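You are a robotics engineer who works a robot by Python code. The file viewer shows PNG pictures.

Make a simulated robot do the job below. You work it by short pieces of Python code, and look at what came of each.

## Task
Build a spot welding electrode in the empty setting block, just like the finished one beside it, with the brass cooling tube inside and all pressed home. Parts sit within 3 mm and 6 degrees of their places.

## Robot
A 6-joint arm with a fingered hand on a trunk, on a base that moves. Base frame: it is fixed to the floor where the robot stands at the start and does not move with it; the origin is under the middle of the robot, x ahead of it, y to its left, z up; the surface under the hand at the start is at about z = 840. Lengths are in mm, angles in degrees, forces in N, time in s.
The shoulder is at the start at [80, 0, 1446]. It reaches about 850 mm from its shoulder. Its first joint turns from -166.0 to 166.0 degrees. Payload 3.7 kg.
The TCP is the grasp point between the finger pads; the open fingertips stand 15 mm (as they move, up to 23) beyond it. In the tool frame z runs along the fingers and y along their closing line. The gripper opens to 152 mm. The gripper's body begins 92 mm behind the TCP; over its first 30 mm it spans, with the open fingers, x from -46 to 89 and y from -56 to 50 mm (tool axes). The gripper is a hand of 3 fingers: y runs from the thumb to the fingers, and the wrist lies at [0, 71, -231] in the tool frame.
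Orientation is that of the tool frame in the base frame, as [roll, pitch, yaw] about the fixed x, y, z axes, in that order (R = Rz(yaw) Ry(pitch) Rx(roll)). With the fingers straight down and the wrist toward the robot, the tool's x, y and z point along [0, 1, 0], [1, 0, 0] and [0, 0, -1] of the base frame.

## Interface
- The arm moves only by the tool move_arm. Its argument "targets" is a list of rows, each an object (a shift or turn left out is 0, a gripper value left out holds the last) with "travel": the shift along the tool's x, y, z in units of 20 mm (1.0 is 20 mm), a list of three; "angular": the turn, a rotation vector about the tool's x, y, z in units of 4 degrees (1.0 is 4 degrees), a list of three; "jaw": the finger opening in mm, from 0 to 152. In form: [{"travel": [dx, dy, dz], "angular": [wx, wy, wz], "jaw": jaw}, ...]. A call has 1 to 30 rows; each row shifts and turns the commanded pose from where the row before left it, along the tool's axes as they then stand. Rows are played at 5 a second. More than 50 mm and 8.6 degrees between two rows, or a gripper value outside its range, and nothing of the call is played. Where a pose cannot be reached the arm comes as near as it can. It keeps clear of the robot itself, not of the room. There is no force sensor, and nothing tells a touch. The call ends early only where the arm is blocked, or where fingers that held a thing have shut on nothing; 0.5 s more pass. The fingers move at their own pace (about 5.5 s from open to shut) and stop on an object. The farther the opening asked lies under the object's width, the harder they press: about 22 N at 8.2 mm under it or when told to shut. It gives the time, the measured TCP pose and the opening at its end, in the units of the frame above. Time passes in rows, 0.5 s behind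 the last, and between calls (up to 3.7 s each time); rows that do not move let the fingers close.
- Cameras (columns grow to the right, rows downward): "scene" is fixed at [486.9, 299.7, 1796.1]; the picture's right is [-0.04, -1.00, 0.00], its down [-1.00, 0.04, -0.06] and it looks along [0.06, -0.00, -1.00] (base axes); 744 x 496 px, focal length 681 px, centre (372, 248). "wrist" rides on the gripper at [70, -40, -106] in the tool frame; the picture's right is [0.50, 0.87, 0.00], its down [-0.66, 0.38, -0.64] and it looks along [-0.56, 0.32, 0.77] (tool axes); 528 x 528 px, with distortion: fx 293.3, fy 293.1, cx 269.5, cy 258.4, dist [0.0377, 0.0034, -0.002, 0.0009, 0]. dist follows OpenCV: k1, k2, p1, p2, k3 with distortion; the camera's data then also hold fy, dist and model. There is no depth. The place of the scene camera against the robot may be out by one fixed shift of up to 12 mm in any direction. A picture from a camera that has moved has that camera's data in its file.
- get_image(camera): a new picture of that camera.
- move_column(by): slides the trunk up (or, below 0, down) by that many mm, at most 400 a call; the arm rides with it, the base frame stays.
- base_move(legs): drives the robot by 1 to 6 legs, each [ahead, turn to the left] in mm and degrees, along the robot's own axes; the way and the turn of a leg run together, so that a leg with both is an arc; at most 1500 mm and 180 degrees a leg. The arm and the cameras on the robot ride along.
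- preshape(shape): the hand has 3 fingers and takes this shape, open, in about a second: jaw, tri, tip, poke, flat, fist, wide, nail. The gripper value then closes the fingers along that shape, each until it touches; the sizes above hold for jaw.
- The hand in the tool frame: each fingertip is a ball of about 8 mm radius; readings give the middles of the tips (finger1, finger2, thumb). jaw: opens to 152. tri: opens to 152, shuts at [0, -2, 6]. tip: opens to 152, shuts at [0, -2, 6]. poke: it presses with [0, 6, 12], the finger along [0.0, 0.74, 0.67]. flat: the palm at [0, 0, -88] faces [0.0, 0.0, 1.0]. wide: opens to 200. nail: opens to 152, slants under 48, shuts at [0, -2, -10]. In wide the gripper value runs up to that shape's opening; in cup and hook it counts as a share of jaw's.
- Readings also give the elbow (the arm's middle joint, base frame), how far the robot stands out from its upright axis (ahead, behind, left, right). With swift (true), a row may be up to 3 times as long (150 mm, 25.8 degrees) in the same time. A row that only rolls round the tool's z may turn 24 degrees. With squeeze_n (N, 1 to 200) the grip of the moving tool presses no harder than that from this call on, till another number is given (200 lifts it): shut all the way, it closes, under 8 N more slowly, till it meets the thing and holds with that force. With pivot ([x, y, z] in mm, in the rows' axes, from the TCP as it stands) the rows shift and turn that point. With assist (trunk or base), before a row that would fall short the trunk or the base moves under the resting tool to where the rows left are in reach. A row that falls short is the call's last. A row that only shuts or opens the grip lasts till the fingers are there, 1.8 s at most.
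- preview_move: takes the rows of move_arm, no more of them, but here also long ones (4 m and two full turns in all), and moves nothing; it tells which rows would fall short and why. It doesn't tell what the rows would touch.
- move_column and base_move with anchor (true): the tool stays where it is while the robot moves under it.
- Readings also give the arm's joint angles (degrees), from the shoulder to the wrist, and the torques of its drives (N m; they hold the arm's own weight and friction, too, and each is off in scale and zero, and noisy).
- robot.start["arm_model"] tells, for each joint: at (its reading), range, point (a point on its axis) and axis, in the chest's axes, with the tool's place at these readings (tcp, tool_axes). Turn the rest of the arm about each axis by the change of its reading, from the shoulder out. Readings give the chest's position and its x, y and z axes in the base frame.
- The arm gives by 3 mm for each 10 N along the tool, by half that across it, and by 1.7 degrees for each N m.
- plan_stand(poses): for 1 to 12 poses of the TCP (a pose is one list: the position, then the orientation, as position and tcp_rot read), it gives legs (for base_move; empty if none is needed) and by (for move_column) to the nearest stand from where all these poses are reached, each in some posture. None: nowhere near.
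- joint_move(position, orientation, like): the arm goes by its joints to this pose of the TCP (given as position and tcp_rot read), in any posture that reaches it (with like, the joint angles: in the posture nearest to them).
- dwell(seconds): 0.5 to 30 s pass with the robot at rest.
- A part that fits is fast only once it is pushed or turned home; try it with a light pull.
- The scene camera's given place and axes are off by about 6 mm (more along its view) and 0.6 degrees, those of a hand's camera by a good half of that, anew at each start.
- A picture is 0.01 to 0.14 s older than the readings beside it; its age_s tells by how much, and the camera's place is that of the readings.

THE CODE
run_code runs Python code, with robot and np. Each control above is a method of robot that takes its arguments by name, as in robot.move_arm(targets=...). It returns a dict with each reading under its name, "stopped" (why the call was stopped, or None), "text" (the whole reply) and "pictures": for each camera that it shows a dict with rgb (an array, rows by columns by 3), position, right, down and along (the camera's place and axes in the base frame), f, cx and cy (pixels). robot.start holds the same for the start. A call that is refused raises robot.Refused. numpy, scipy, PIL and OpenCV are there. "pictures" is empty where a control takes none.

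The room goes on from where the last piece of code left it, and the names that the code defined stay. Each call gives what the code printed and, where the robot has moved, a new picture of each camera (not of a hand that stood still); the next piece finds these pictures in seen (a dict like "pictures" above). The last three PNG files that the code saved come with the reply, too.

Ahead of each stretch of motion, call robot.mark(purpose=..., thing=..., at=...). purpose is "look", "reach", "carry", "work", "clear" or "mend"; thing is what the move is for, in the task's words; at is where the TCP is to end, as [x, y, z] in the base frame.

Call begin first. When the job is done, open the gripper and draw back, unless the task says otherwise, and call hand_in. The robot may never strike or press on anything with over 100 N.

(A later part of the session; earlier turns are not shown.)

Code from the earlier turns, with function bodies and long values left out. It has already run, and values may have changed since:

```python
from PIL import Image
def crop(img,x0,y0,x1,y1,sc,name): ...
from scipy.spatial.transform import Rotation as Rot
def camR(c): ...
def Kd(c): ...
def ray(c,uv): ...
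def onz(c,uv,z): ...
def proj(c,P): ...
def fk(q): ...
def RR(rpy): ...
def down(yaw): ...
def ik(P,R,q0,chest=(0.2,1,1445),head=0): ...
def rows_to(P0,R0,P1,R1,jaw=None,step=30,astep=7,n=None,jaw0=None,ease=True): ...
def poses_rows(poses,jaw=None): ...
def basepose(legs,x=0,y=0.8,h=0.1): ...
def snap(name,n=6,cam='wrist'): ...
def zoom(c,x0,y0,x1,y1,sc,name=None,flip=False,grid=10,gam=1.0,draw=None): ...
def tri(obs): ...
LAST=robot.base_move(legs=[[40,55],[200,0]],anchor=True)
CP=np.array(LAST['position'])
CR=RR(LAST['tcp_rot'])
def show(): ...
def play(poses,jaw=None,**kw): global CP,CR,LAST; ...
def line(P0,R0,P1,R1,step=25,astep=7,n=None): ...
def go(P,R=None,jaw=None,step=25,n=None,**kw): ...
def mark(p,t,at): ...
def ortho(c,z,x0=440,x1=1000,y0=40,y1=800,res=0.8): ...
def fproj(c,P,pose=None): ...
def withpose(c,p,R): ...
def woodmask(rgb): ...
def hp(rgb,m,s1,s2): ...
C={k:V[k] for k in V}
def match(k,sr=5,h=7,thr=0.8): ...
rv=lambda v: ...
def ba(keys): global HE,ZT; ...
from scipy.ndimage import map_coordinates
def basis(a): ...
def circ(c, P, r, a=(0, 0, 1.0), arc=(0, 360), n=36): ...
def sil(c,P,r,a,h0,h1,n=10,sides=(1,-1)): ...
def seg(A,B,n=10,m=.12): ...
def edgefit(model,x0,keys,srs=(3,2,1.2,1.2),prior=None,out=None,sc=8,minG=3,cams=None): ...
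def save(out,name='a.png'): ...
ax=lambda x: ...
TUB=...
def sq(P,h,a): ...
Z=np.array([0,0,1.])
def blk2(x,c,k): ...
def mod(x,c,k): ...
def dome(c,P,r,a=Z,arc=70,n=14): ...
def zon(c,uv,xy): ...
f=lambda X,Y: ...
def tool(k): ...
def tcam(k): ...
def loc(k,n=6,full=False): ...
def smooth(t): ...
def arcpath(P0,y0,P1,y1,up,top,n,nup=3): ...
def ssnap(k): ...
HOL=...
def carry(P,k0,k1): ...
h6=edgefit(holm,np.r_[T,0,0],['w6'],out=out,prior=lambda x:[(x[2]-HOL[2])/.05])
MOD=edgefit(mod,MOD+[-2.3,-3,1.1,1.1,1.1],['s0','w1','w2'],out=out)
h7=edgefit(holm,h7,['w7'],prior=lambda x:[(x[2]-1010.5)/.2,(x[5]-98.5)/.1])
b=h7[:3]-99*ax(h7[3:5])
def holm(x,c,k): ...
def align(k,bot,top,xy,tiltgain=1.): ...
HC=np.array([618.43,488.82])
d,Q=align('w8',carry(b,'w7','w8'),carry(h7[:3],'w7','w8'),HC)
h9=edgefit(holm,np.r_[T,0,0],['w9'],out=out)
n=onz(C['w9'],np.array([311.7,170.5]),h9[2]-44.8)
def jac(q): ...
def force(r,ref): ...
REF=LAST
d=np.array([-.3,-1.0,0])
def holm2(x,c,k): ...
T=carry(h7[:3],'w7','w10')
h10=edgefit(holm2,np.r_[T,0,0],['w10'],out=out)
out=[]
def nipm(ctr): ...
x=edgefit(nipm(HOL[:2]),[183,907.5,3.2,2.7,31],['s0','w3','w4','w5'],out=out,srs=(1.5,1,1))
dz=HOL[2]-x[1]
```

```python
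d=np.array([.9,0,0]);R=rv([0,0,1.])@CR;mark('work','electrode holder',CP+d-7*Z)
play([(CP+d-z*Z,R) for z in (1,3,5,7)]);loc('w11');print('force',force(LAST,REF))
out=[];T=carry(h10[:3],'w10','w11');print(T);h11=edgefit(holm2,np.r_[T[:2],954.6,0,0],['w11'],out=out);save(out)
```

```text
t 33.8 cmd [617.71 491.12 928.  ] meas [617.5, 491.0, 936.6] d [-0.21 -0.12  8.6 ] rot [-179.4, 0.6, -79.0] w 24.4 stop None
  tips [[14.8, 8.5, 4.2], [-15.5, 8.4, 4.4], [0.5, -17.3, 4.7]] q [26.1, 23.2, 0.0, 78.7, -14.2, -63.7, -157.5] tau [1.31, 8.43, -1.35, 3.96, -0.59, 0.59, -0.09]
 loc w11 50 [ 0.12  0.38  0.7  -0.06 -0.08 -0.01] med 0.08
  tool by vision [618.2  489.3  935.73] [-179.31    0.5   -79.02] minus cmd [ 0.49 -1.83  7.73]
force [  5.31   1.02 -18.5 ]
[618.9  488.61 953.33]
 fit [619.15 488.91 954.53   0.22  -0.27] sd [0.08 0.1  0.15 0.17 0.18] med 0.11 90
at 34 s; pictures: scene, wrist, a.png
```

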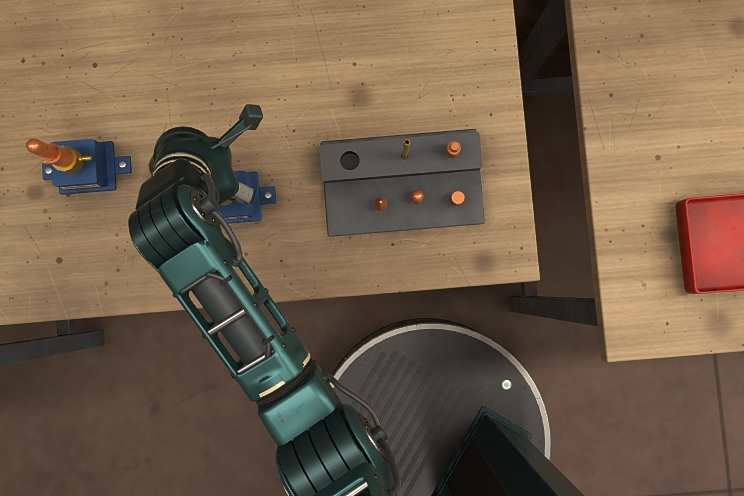

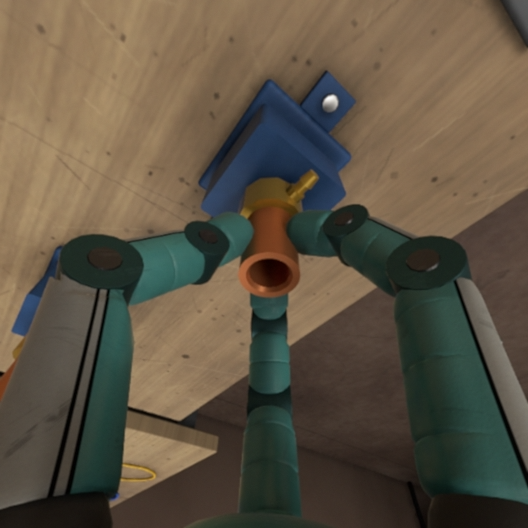

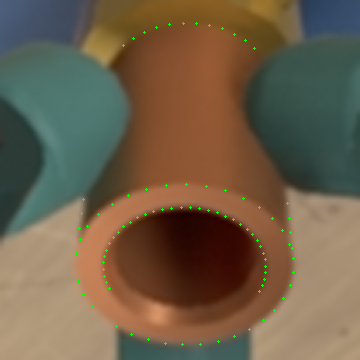

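```python
mark('work','electrode holder',CP+11*Z)
play([(CP+z*Z,CR) for z in (3,6,9,11)]);loc('w12');print('force',force(LAST,REF))
out=[];T=carry(h11[:3],'w11','w12');print(T);h12=edgefit(holm2,np.r_[T,0,0],['w12'],out=out);save(out)
```

```text
t 35.1 cmd [617.71 491.12 939.  ] meas [618.0, 490.9, 939.0] d [ 0.29 -0.22  0.  ] rot [-179.8, 0.4, -79.1] w 24.3 stop None
  tips [[14.8, 8.5, 4.2], [-15.5, 8.4, 4.4], [0.5, -17.3, 4.7]] q [26.0, 23.2, 0.0, 79.7, -14.1, -65.2, -157.7] tau [0.83, 15.52, -1.38, 9.81, -0.61, 1.3, 0.08]
 loc w12 50 [-0.4  -0.42 -0.18 -0.02 -0.06 -0.08] med 0.07
  tool by vision [617.78 489.4  939.07] [-179.77    0.34  -79.09] minus cmd [ 0.07 -1.72  0.07]
force [1.3  0.12 0.31]
[618.87 489.09 957.86]
 fit [618.82 489.15 956.76   0.01   0.31] sd [0.08 0.09 0.15 0.17 0.16] med 0.2 90
at 35 s; pictures: scene, wrist, a.png
```

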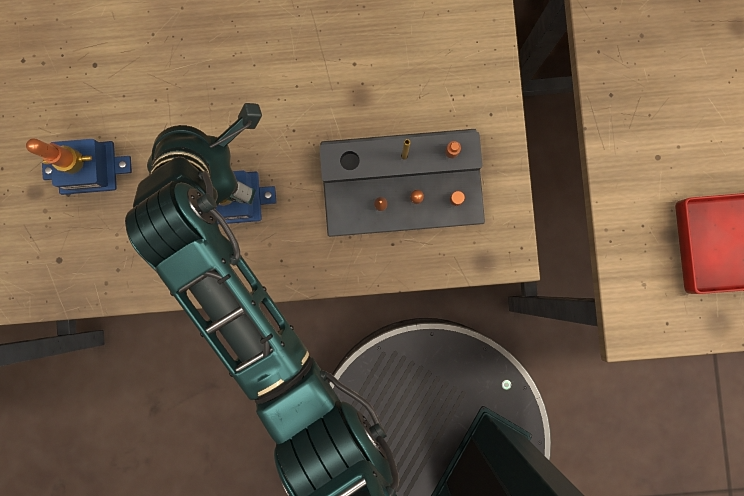

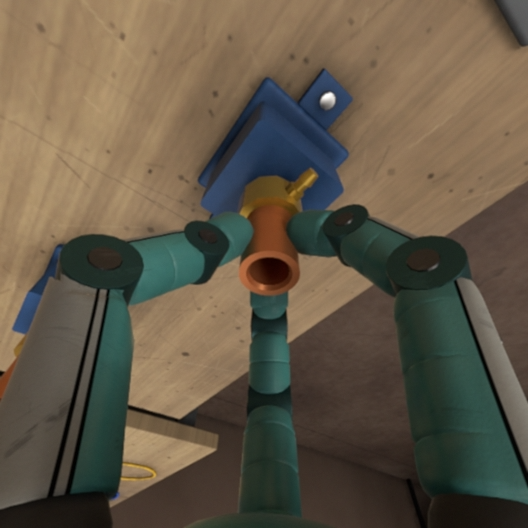

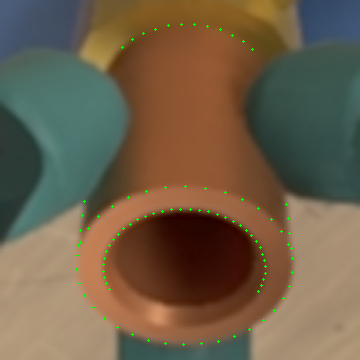

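```python
d=np.array([-.4,-.1,0]);mark('work','electrode holder',CP+d-19*Z)
play([(CP+d-z*Z,CR) for z in (3,7,11,14,17,19)]);loc('w13');print('force',force(LAST,REF))
out=[];h13=edgefit(holm2,np.r_[HC,954.5,0,0],['w13'],out=out,srs=(4,2,1.2,1.2));save(out)
```

```text
t 36.8 cmd [617.31 491.02 920.  ] meas [619.6, 490.9, 932.0] d [ 2.29 -0.12 12.  ] rot [-178.9, 0.6, -78.9] w 25.5 stop None
  tips [[14.9, 8.8, 3.1], [-15.1, 9.2, 4.6], [0.5, -15.6, 3.9]] q [26.1, 23.1, 0.0, 77.6, -14.4, -62.3, -157.2] tau [0.86, 6.39, -1.25, 1.49, -0.03, 0.22, 0.15]
 loc w13 49 [ 0.4   0.29 -0.18 -0.04 -0.08  0.05] med 0.07
  tool by vision [619.13 489.28 931.51] [-178.95    0.51  -78.95] minus cmd [ 1.82 -1.75 11.51]
force [  7.11   3.21 -26.16]
 fit [619.28 489.19 954.47   0.22  -0.22] sd [0.07 0.09 0.13 0.16 0.16] med 0.14 90
at 37 s; pictures: scene, wrist, a.png
```

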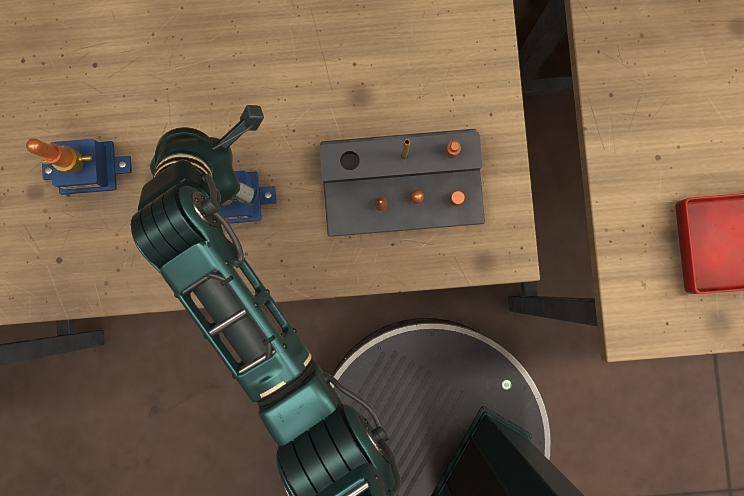

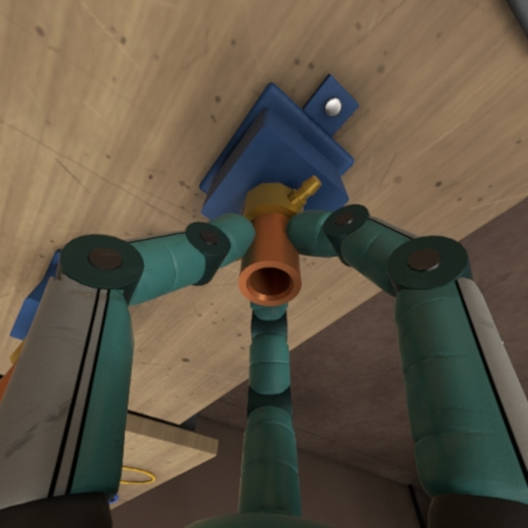

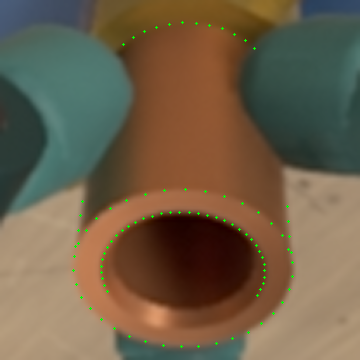

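```python
mark('work','electrode holder',CP+14.5*Z)
play([(CP+z*Z,CR) for z in (4,8,11,13,14.5)]);loc('w14');print('force',force(LAST,REF))
out=[];h14=edgefit(holm2,np.r_[HC,955,0,0],['w14'],out=out,srs=(4,2,1.2,1.2));save(out)
```

```text
t 38.3 cmd [617.31 491.02 934.5 ] meas [618.7, 489.4, 934.0] d [ 1.39 -1.62 -0.5 ] rot [-179.8, 0.4, -79.0] w 24.9 stop None
  tips [[14.0, 8.7, 5.2], [-15.1, 9.2, 4.6], [0.5, -15.6, 3.9]] q [26.0, 22.9, 0.0, 79.3, -14.3, -64.3, -157.5] tau [0.94, 14.84, -1.33, 9.34, -0.51, 1.08, 0.05]
 loc w14 47 [-0.17  0.49 -0.78 -0.01 -0.04 -0.05] med 0.06
  tool by vision [617.04 489.   934.39] [-179.69    0.32  -79.09] minus cmd [-0.27 -2.03 -0.11]
force [ 0.99 -0.2  -0.71]
 fit [616.83 488.8  955.79  -0.9   -0.47] sd [0.08 0.09 0.14 0.17 0.16] med 0.11 90
at 38 s; pictures: scene, wrist, a.png
```

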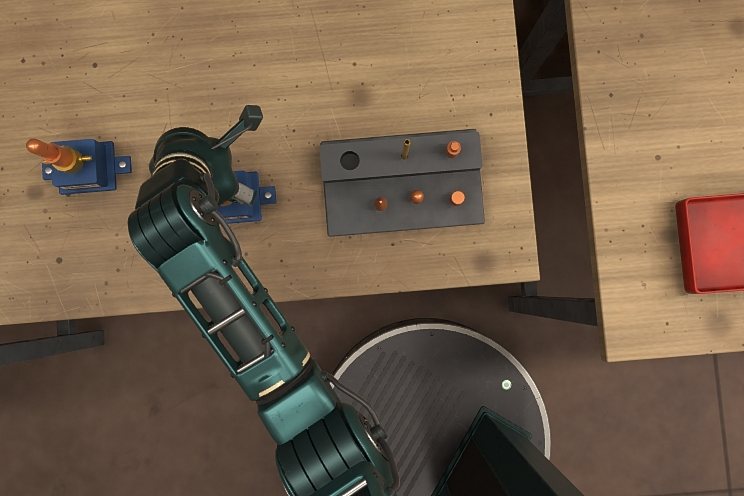

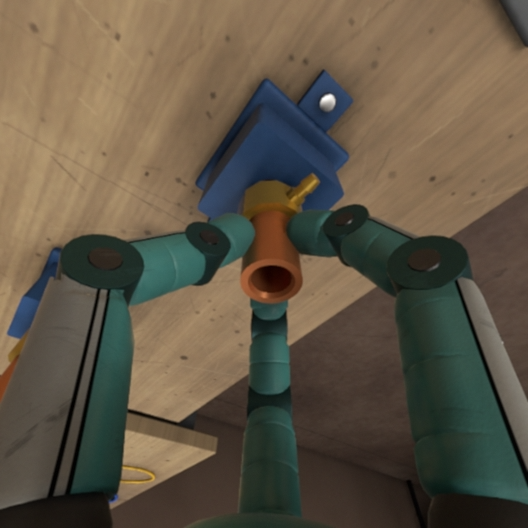

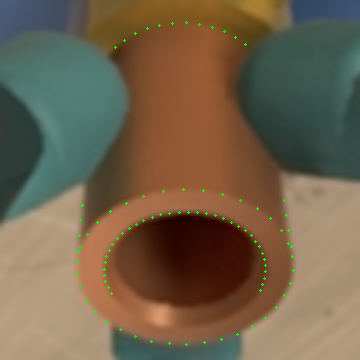

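```python
TUB=edgefit(lambda x,c,k:[circ(c,x[:3],x[3],ax(x[4:]),(90,270),12),sil(c,x[:3],x[3],ax(x[4:]),-72,-3)],TUB+[-1.7,-1.7,1.1,0,0,0],['s0','w2','w3','w4','w5','w6'])
d=np.array([1.1,0,-3.5]);mark('work','electrode holder',CP+d)
play([(CP+d*.6,CR),(CP+d,CR)])
mark('clear','electrode holder',CP+55*Z)
play([(CP,CR)]+[(CP+z*Z,CR) for z in (5,15,33,55)],jaw=44);loc('w15')
tgt=np.r_[TUB[:2]+[0,1.8],TUB[2]-3]
mark('reach','brass cooling tube',tgt)
def bez(A,y0,Bp,y1,top,n):
    B=np.r_[A[:2],top];D=np.r_[Bp[:2],top]
    return [((1-t)**3*A+3*t*(1-t)**2*B+3*t*t*(1-t)*D+t**3*Bp,down(y0+(y1-y0)*smooth(t))) for t in np.linspace(0,1,n+1)[1:]]
ps=bez(CP,281,tgt+28*Z,240,1015,12)+[(tgt+z*Z,down(240)) for z in (16,7,2,0)]
play(ps,jaw=[44]*4+[32]*12);loc('w16');ssnap('s16')
out=[]
t16=edgefit(lambda x,c,k:[circ(c,x[:3],x[3],ax(x[4:]),(90,270),12),sil(c,x[:3],x[3],ax(x[4:]),-72,-3)],TUB,['s0','w3','w4','w5','w6','w16'],out=out)
out.append(zoom(C['s16'],10,120,290,240,5));save(out)
zoom(C['w15'],0,0,528,528,2,'b.png',grid=50)
```

```text
fit [664.05 245.42 958.54   3.94  -0.03   0.12] sd [0.08 0.03 0.11 0.02 0.14 0.05] med 0.24 170
t 39.9 cmd [618.41 491.02 931.  ] meas [618.7, 490.0, 933.8] d [ 0.29 -1.02  2.8 ] rot [-179.7, 0.5, -79.0] w 24.9 stop None
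  tips [[14.0, 8.7, 5.2], [-15.1, 9.2, 4.6], [0.5, -15.6, 3.9]] q [26.1, 22.9, 0.0, 78.7, -14.2, -63.7, -157.4] tau [1.24, 12.28, -1.22, 8.05, -0.47, 0.58, -0.01]
t 42.2 cmd [618.41 491.02 986.  ] meas [618.2, 490.6, 987.1] d [-0.21 -0.42  1.1 ] rot [-179.6, 0.5, -79.1] w 44.2 stop None
  tips [[25.9, 14.8, 5.8], [-25.2, 15.4, 5.8], [0.3, -30.0, 5.6]] q [26.1, 24.7, 0.0, 87.6, -13.3, -74.1, -160.0] tau [0.99, 13.22, -1.65, 7.0, -0.35, 0.76, -0.01]
 loc w15 64 [ 0.13  0.44 -0.15 -0.05 -0.11 -0.14] med 0.05
  tool by vision [618.19 489.53 986.5 ] [-179.56    0.38  -79.1 ] minus cmd [-0.23 -1.5   0.5 ]
t 45.9 cmd [664.05 247.22 955.54] meas [666.2, 246.9, 957.4] d [ 2.15 -0.32  1.86] rot [-179.8, -0.1, -120.0] w 31.8 stop None
  tips [[19.4, 11.7, 4.7], [-21.1, 12.4, 5.9], [0.2, -24.2, 5.7]] q [53.3, 22.3, 0.0, 84.8, -22.1, -73.4, -146.0] tau [0.77, 12.65, -1.38, 7.09, -0.56, 0.77, 0.06]
 loc w16 88 [-0.63 -0.   -0.15 -0.11 -0.02  0.02] med 0.06
  tool by vision [665.01 245.87 955.97] [-179.78   -0.02 -119.89] minus cmd [ 0.96 -1.36  0.43]
 fit [663.8  245.54 958.96   3.93  -0.24   0.21] sd [0.05 0.03 0.08 0.01 0.09 0.05] med 0.27 170
at 46 s; pictures: scene, wrist, b.png
```

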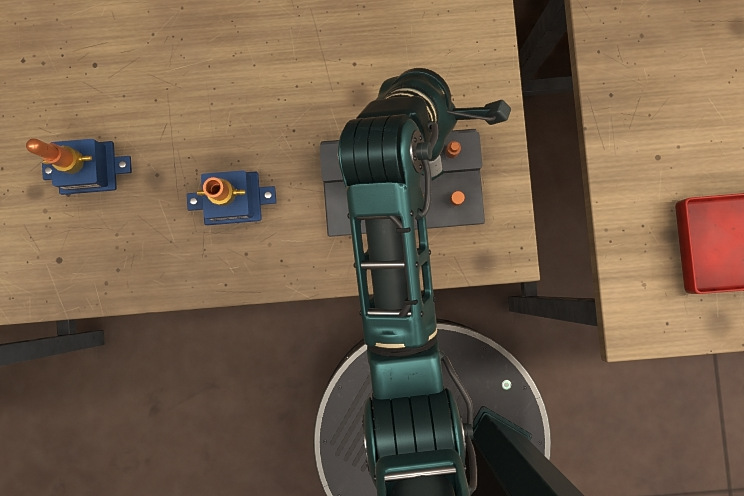

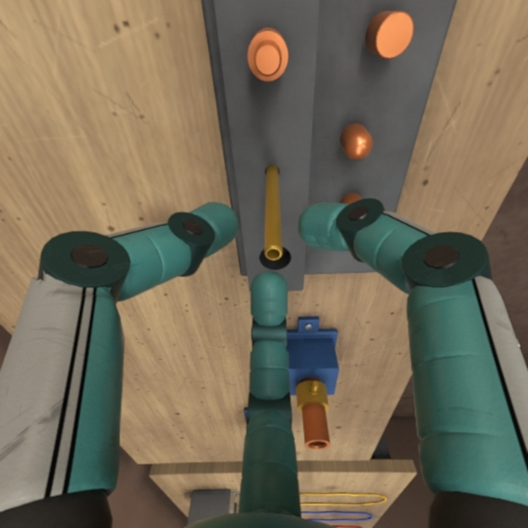

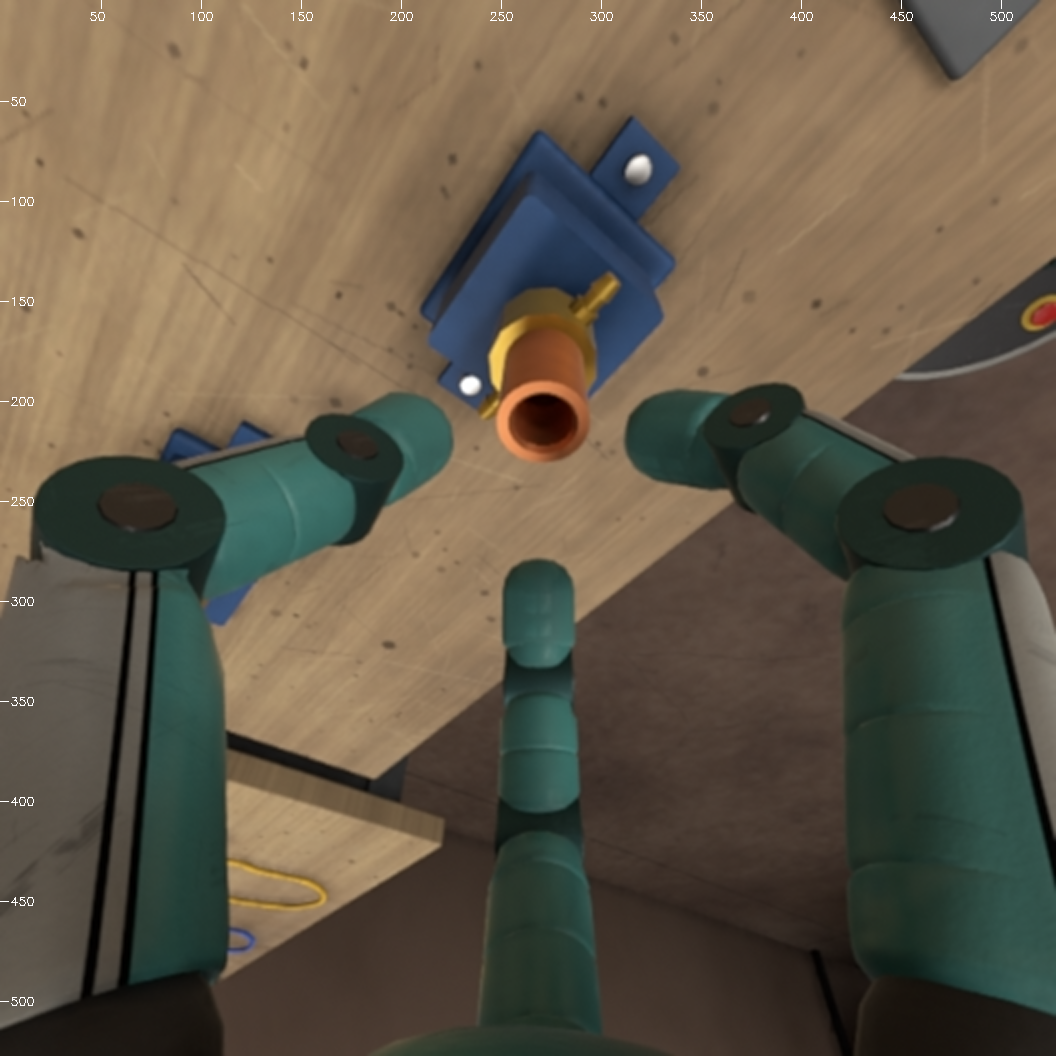

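```python
for k,h in (('w6',h6),('w7',h7),('w9',h9),('w12',h12),('w14',h14)):
    p,R=tool(k);a=ax(h[3:5]);q=h[:3]+a*(p[2]-3-h[2]);print(k,R.T@(q-p))
out=[]
def holr(x,c,k):
    a=ax(x[3:5]);P=x[:3]
    return [circ(c,P,HOL[3],a),circ(c,P,HOL[4],a,arc=(-110,110)),circ(c,P-34.4*a,HOL[3],a,arc=(-60,60),n=12),sil(c,P,HOL[3],a,-28,-2,n=8)]
HR=edgefit(holr,np.r_[HC,954.5,0,0],['s16','w15','w16'],out=out)
out.append(zoom(C['s16'],10,120,290,240,5));save(out,'c.png')
p,R=tool('w16');print('tube in tool',R.T@(t16[:3]-p))
```

```text
w6 [ 0.72 -1.23  3.  ]
w7 [ 0.73 -1.12  3.  ]
w9 [ 0.64 -1.03  3.  ]
w12 [ 0.57 -0.93  3.  ]
w14 [ 0.05 -0.15  3.  ]
 fit [618.14 489.27 954.11   0.07   0.11] sd [0.03 0.04 0.06 0.13 0.14] med 0.19 266
tube in tool [ 0.89  0.87 -3.  ]
at 46 s; pictures: c.png
```

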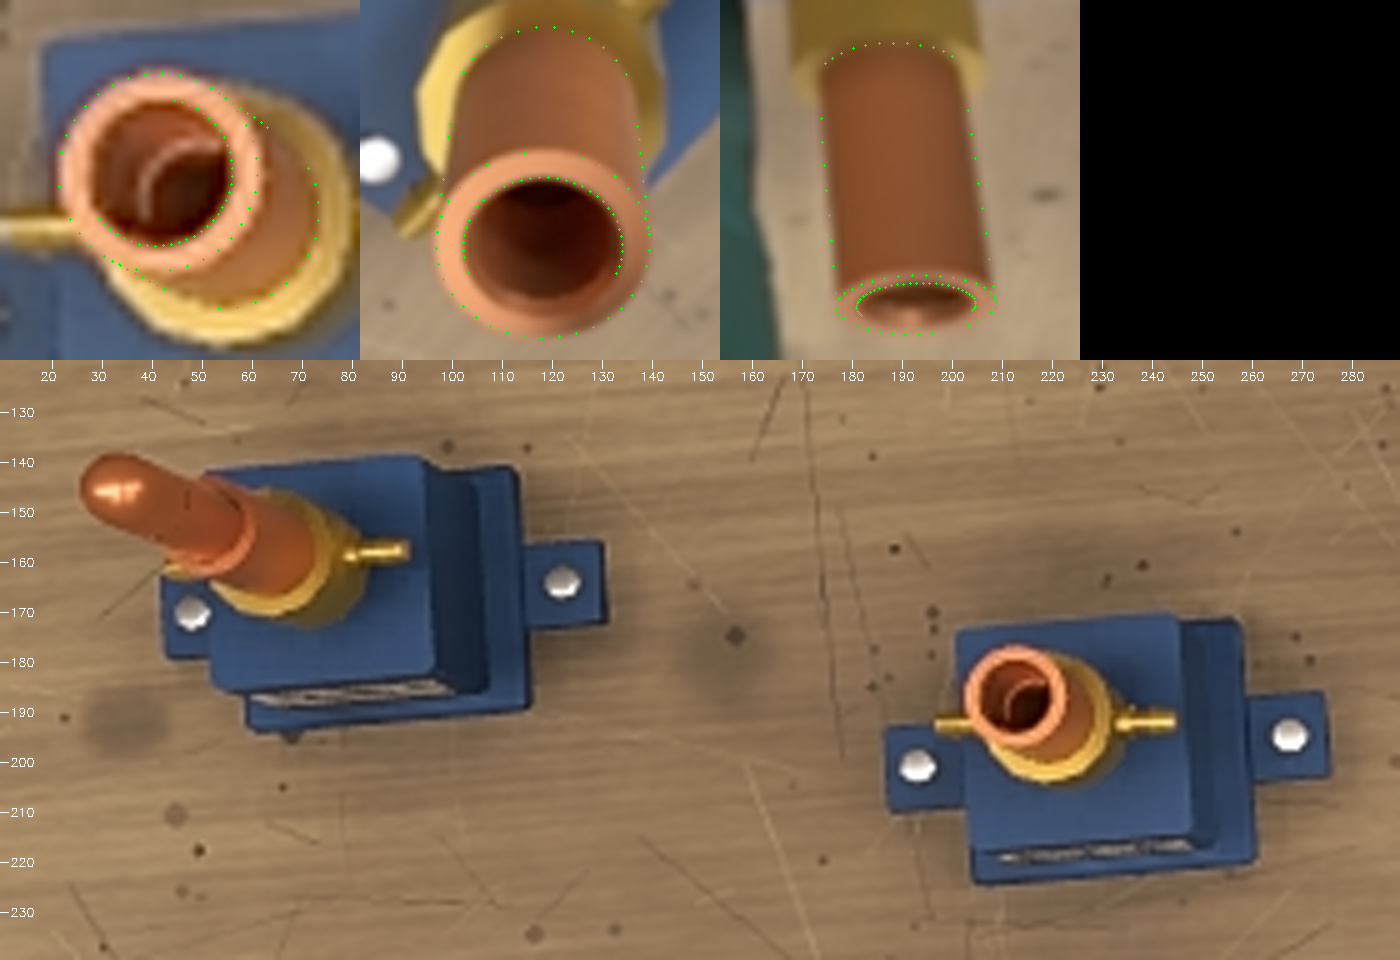

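```python
def nipdir(k,ctr,z,sides=(1,-1),a0=271):
    c=C[k];im=c['rgb'];yel=im[...,1]-im[...,2];res=[]
    for sg in sides:
        a=sg*np.array([np.cos(np.radians(a0)),np.sin(np.radians(a0)),0]);n=np.cross(Z,a);t=np.arange(-6,6.01,.2)
        P=np.r_[ctr,z]+np.linspace(24,30,7)[:,None,None]*a+t[None,:,None]*n;u=fproj(c,P)
        pr=map_coordinates(yel,[u[...,1],u[...,0]],order=1).mean(0);w=np.clip(pr-(pr.max()+max(pr[0],pr[-1]))/2,0,None)
        res.append(np.r_[ctr,z]+27*a+n*(w@t/w.sum()))
    if len(res)==1: res.append(np.r_[ctr,z])
    d=res[0]-res[1];return np.degrees(np.arctan2(d[1],d[0]))%360
print(nipdir('s16',HR[:2],910),nipdir('s0',HOL[:2],908,a0=182),nipdir('s16',MOD[:2],910,sides=(1,)))
d=CR@np.array([.6,1.9,1.]);mark('reach','brass cooling tube',CP+d)
play([(CP+d,CR),(CP+d,CR),(CP+d,CR)],jaw=[24,0,0]);loc('w17')
a=np.hstack([zoom(C[k],225,150,320,300,7) for k in ('w16','w17')]);Image.fromarray(a).save('a.png')
```

```text
268.1921381554314 181.96972627355453 272.0205574532994
t 47.7 cmd [662.1  247.65 954.54] meas [662.6, 246.8, 954.7] d [ 0.5  -0.85  0.16] rot [-179.9, -0.1, -120.0] w 4.0 stop None
  tips [[8.4, 5.5, 5.7], [-8.3, 3.7, 5.7], [-0.4, -6.9, 5.0]] q [53.3, 21.9, 0.0, 85.2, -22.2, -73.4, -146.0] tau [0.68, 12.34, -1.3, 7.44, -0.59, 0.7, 0.03]
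 loc w17 76 [ 0.43 -0.25  0.91 -0.07 -0.03  0.07] med 0.06
  tool by vision [663.02 245.91 954.82] [-179.8    -0.04 -119.89] minus cmd [ 0.92 -1.75  0.28]
at 48 s; pictures: scene, wrist, a.png
```

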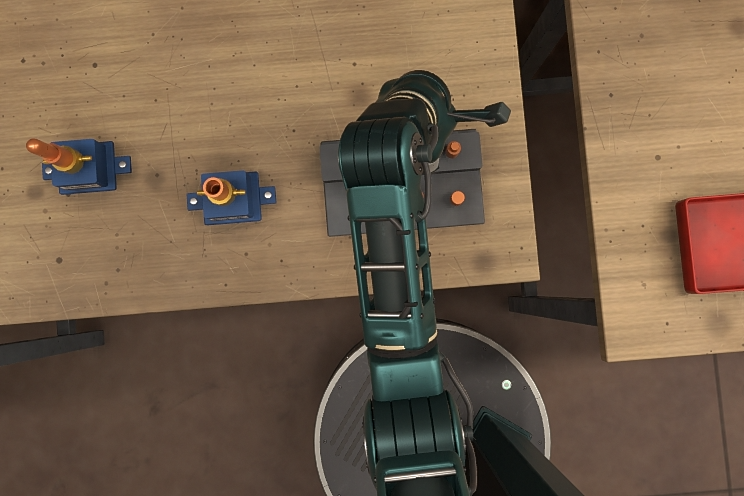

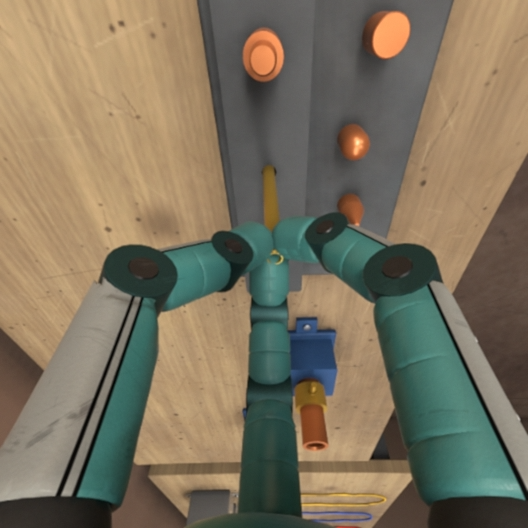

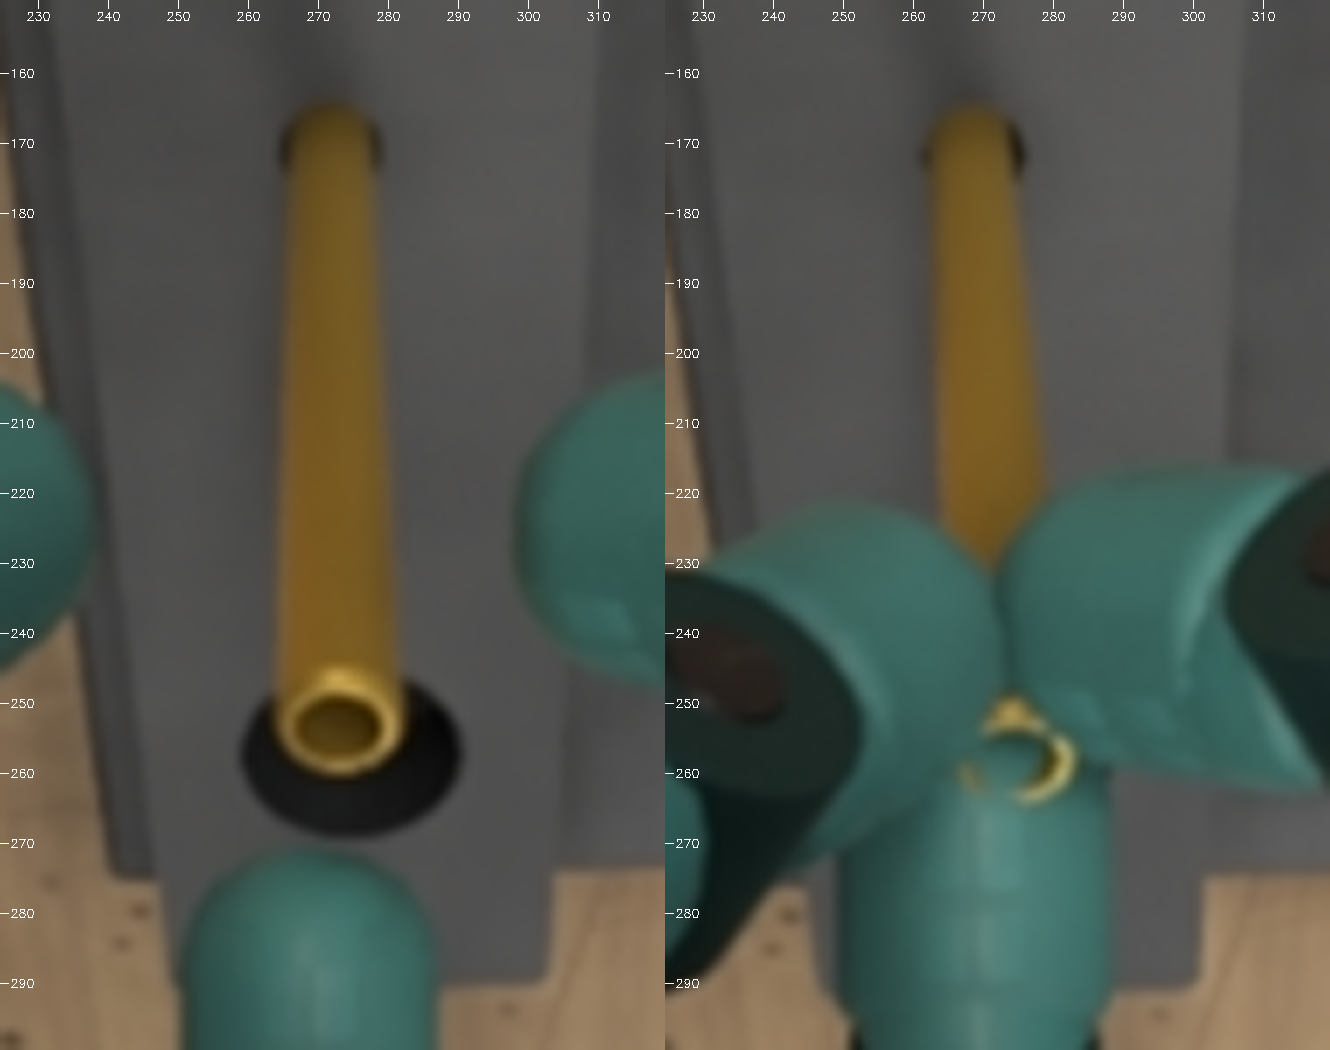

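```python
tgt=np.r_[HR[:2]+[-.5,1.8],1068];mark('carry','brass cooling tube',tgt)
A=CP+30*Z;B=np.r_[A[:2],1075];D=np.r_[tgt[:2]+[8,-40],1100]
ps=[(CP+z*Z,CR) for z in (3,9,18,30)]+[((1-t)**3*A+3*t*(1-t)**2*B+3*t*t*(1-t)*D+t**3*tgt,CR) for t in np.linspace(0,1,15)[1:]]
pv=robot.preview_move(targets=poses_rows([(CP,CR)]+ps))['text'];print(pv)
if 'short' not in pv:
    play(ps);loc('w18');ssnap('s18')
    save([np.hstack([zoom(C['w18'],225,110,320,280,6),zoom(C['s18'],180,150,265,235,12)])])
```

```text
every row is in reach
fingertips at the last pose, as now bent (base frame): [[609.0, 485.0, 1062.0], [619.0, 499.0, 1063.0], [624.0, 487.0, 1063.0]]
t 51.9 cmd [ 617.64  491.07 1068.  ] meas [618.8, 490.4, 1068.5] d [ 1.16 -0.67  0.5 ] rot [-179.8, -0.1, -120.0] w 4.1 stop None
  tips [[8.4, 5.5, 5.7], [-8.3, 3.7, 5.7], [-0.4, -6.9, 5.0]] q [21.3, 35.2, 0.0, 87.4, -36.9, -101.0, -128.3] tau [0.9, 14.49, -1.28, 6.43, -0.68, 0.47, 0.07]
 loc w18 70 [-0.75 -0.28  0.25  0.03 -0.01 -0.05] med 0.05
  tool by vision [ 618.2   489.   1068.07] [-179.78   -0.02 -119.88] minus cmd [ 0.56 -2.07  0.07]
at 52 s; pictures: scene, wrist, a.png
```

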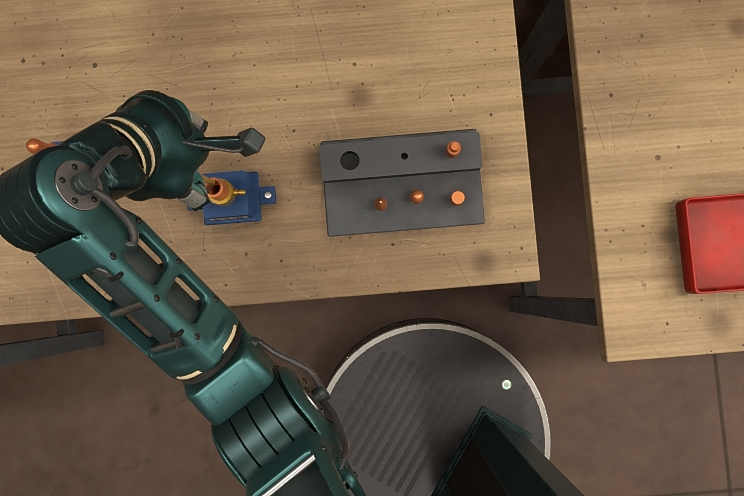

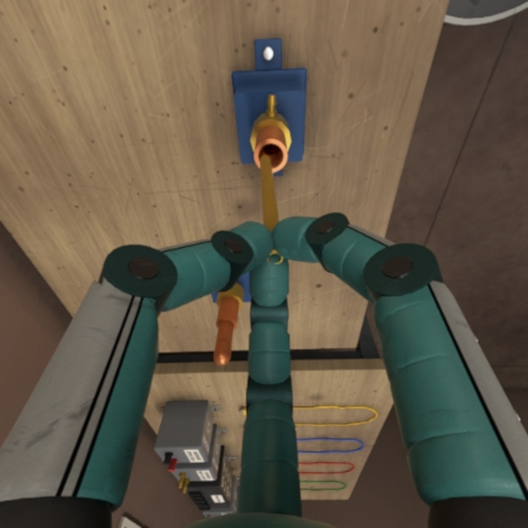

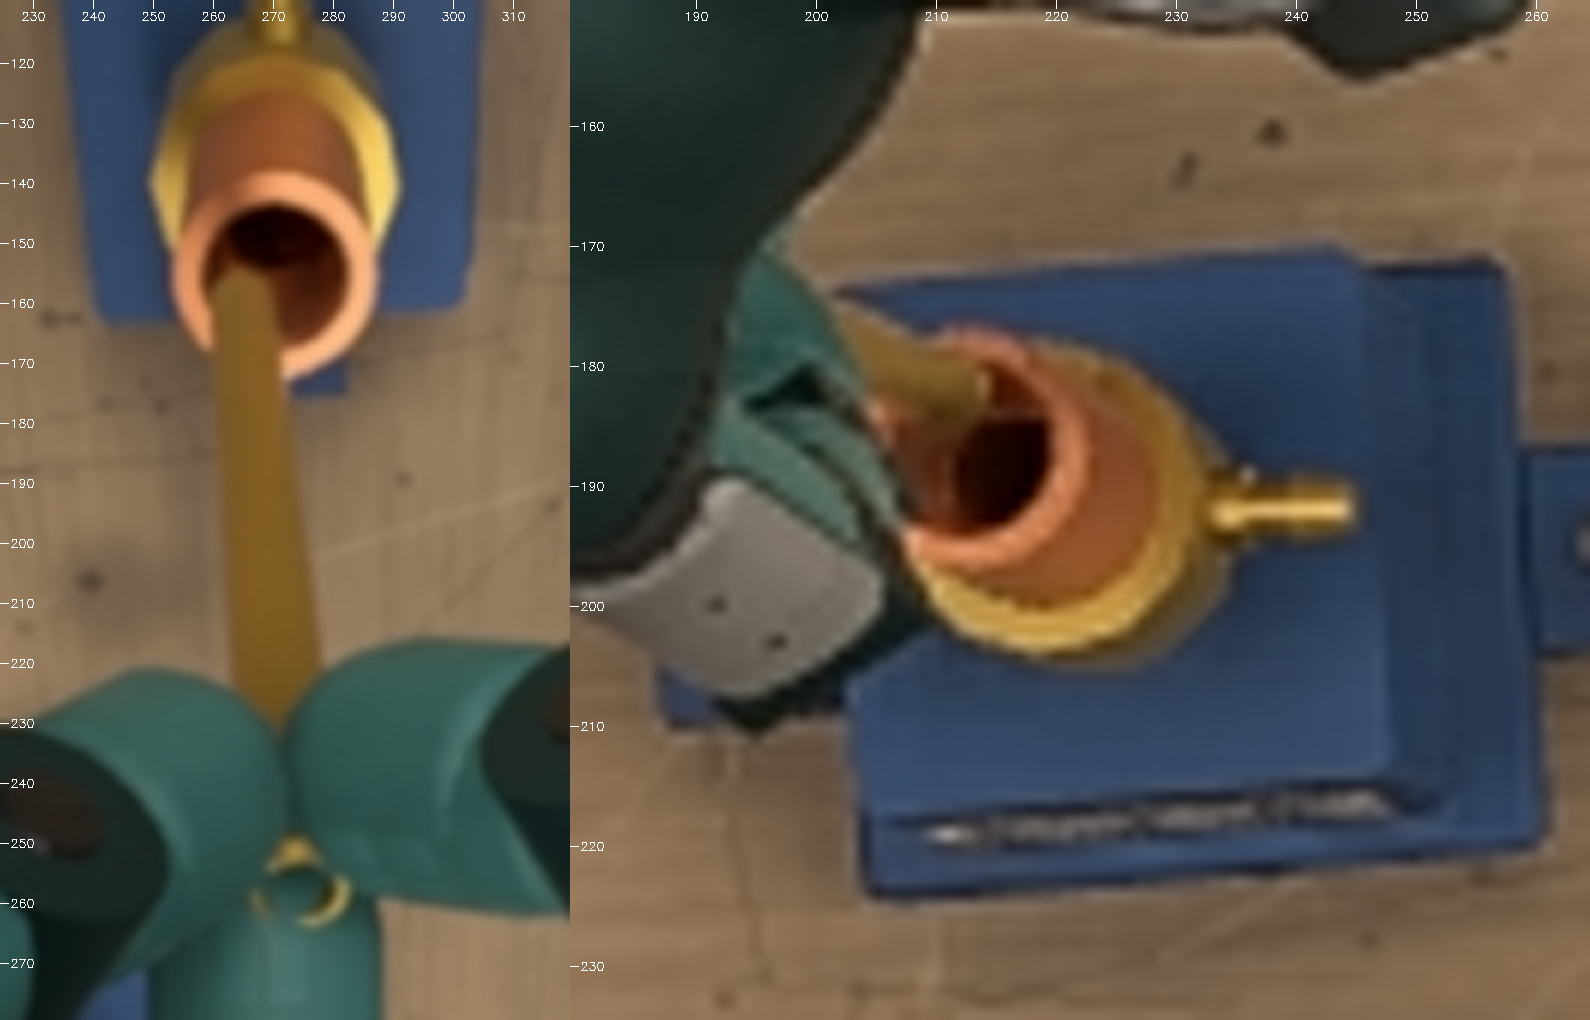

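```python
out=[]
def tubm(x,c,k):
    Bt,T=x[:3],x[3:6];a=(T-Bt)/np.linalg.norm(T-Bt)
    if k[0]=='s': return [circ(c,Bt,3.95,a,(-80,80),10),sil(c,Bt,3.95,a,4,32,n=7)]
    return [circ(c,Bt,3.95,a,(-80,80),10),sil(c,Bt,3.95,a,4,68,n=14),circ(c,T,3.95,a,(200,280),6),circ(c,T,3.95,a,(-15,15),3)]
T=onz(C['w18'],np.array([274.3,256.5]),1072.);Bt,e=tri([(C['w18'],(265.2,158.5)),(C['s18'],(211.2,182))]);print(T,Bt,e)
t18=edgefit(tubm,np.r_[Bt,T],['w18','s18'],out=out,srs=(1.5,1,1),prior=lambda x:[(x[5]-1072)/.5]);print(np.linalg.norm(t18[:3]-t18[3:]))
HR=edgefit(holr,HR,['s16','w15','w16'])
H18=edgefit(lambda x,c,k:[circ(c,np.r_[x,954.4],HOL[3],arc=(-150,110)),circ(c,np.r_[x,954.4],HOL[4],arc=(-110,110))],HR[:2],['w18'],out=out)
MOD2=edgefit(mod,MOD,['s0','w1','w2','w18'],out=out)
save(out)
zoom(C['w18'],140,270,400,528,4,'b.png',flip=True)
```

```text
[ 616.45  490.14 1072.  ] [622.11 487.69 964.35] [0.44, 0.44]
 fit [ 621.97  487.13  967.09  616.69  490.28 1071.71] sd [0.09 0.31 0.96 0.1  0.53 0.67] med 0.2 63
104.80235712356209
 fit [618.14 489.26 954.11   0.08   0.11] sd [0.03 0.04 0.06 0.13 0.14] med 0.19 266
 fit [618.07 489.3 ] sd [0.05 0.06] med 0.2 69
 fit [669.62 691.15 955.64 920.12 995.81] sd [0.06 0.15 0.15 0.17 0.16] med 0.21 293
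at 52 s; pictures: a.png, b.png
```

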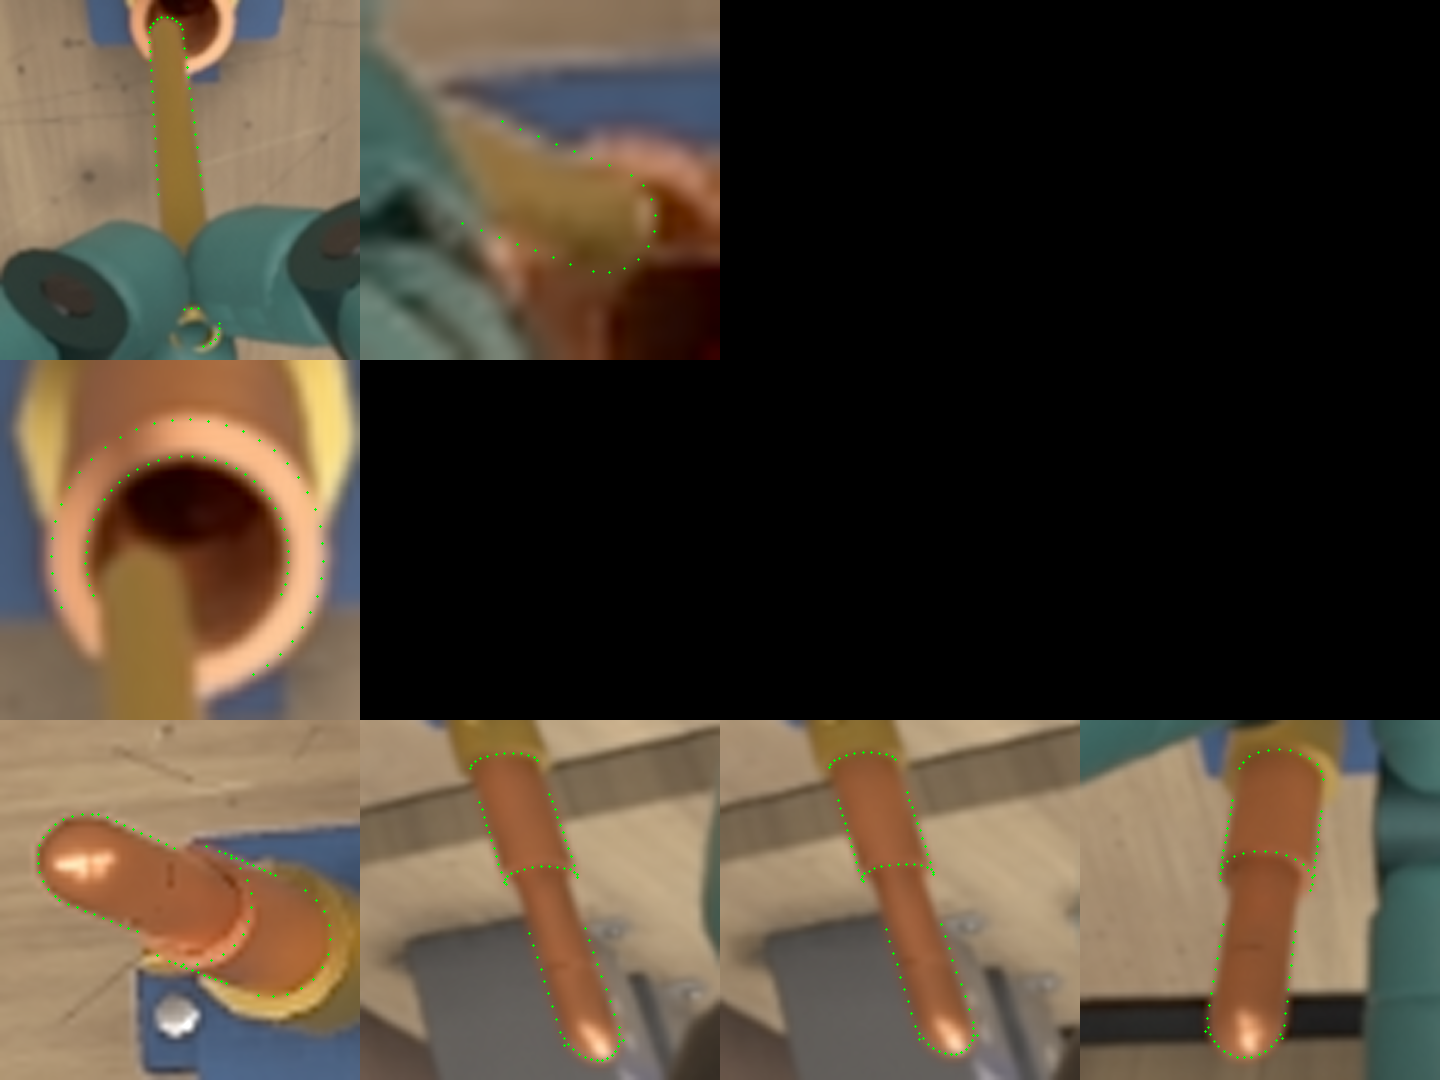

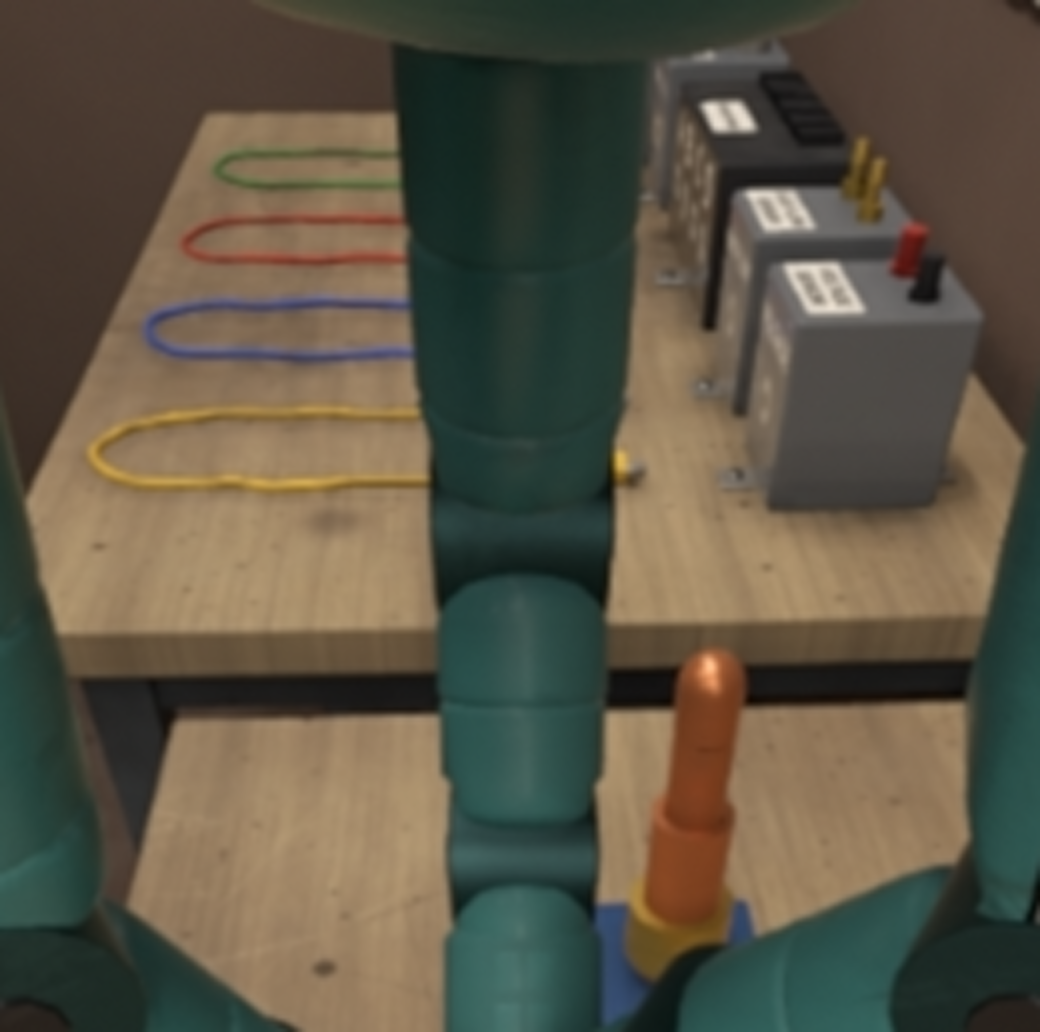

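```python
HX=np.array([618.15,489.2])
d,Q=align('w18',t18[:3],t18[3:],HX);print(d)
Qv=Rot.from_matrix(Q).as_rotvec()
mark('carry','brass cooling tube',CP+d-28*Z)
play([(CP+d*u-z*Z,Rot.from_rotvec(Qv*u).as_matrix()@CR) for u,z in ((.4,1),(.8,3),(1,6),(1,10),(1,16),(1,23),(1,28))]);loc('w19');ssnap('s19')
Bt,T=carry(t18[:3],'w18','w19'),carry(t18[3:],'w18','w19');print(Bt,T)
out=[]
def tubm2(h0):
  def m(x,c,k):
    Bt,T=x[:3],x[3:6];a=(T-Bt)/np.linalg.norm(T-Bt)
    if k[0]=='s': return [sil(c,Bt,3.95,a,h0,h0+22,n=7)]
    return [sil(c,Bt,3.95,a,h0,68,n=14),circ(c,T,3.95,a,(200,280),6),circ(c,T,3.95,a,(-15,15),3)]
  return m
t19=edgefit(tubm2(14),np.r_[Bt,T],['w19','s19'],out=out,srs=(1.5,1,1),prior=lambda x:(x-np.r_[Bt,T])/[1,1,.1,.5,.5,.1])
out.append(np.hstack([zoom(C['w19'],235,125,305,200,8,gam=.7),zoom(C['s19'],190,165,240,215,12,gam=.7),zoom(C['w18'],250,135,290,175,15,gam=.4)]));save(out)
```

```text
[ 1.27 -0.97  0.  ]
t 53.8 cmd [ 618.91  490.1  1040.  ] meas [619.6, 490.6, 1039.8] d [ 0.69  0.5  -0.2 ] rot [176.9, 0.2, -119.9] w 4.4 stop None
  tips [[9.8, 5.4, 4.9], [-8.3, 3.7, 5.7], [-0.4, -6.9, 5.0]] q [22.9, 34.5, 0.0, 83.1, -33.0, -98.0, -125.9] tau [0.73, 14.01, -1.4, 7.27, -0.76, 0.39, 0.06]
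 loc w19 62 [-1.18 -0.05 -0.1   0.05 -0.12 -0.03] med 0.04
  tool by vision [ 618.28  489.46 1039.76] [ 176.82    0.09 -119.87] minus cmd [-0.63 -0.64 -0.24]
[616.94 490.75 938.71] [ 616.96  490.63 1043.51]
 fit [ 615.66  490.47  938.71  617.17  490.49 1043.48] sd [0.12 0.31 0.12 0.1  0.16 0.13] med 0.2 54
at 54 s; pictures: scene, wrist, a.png
```

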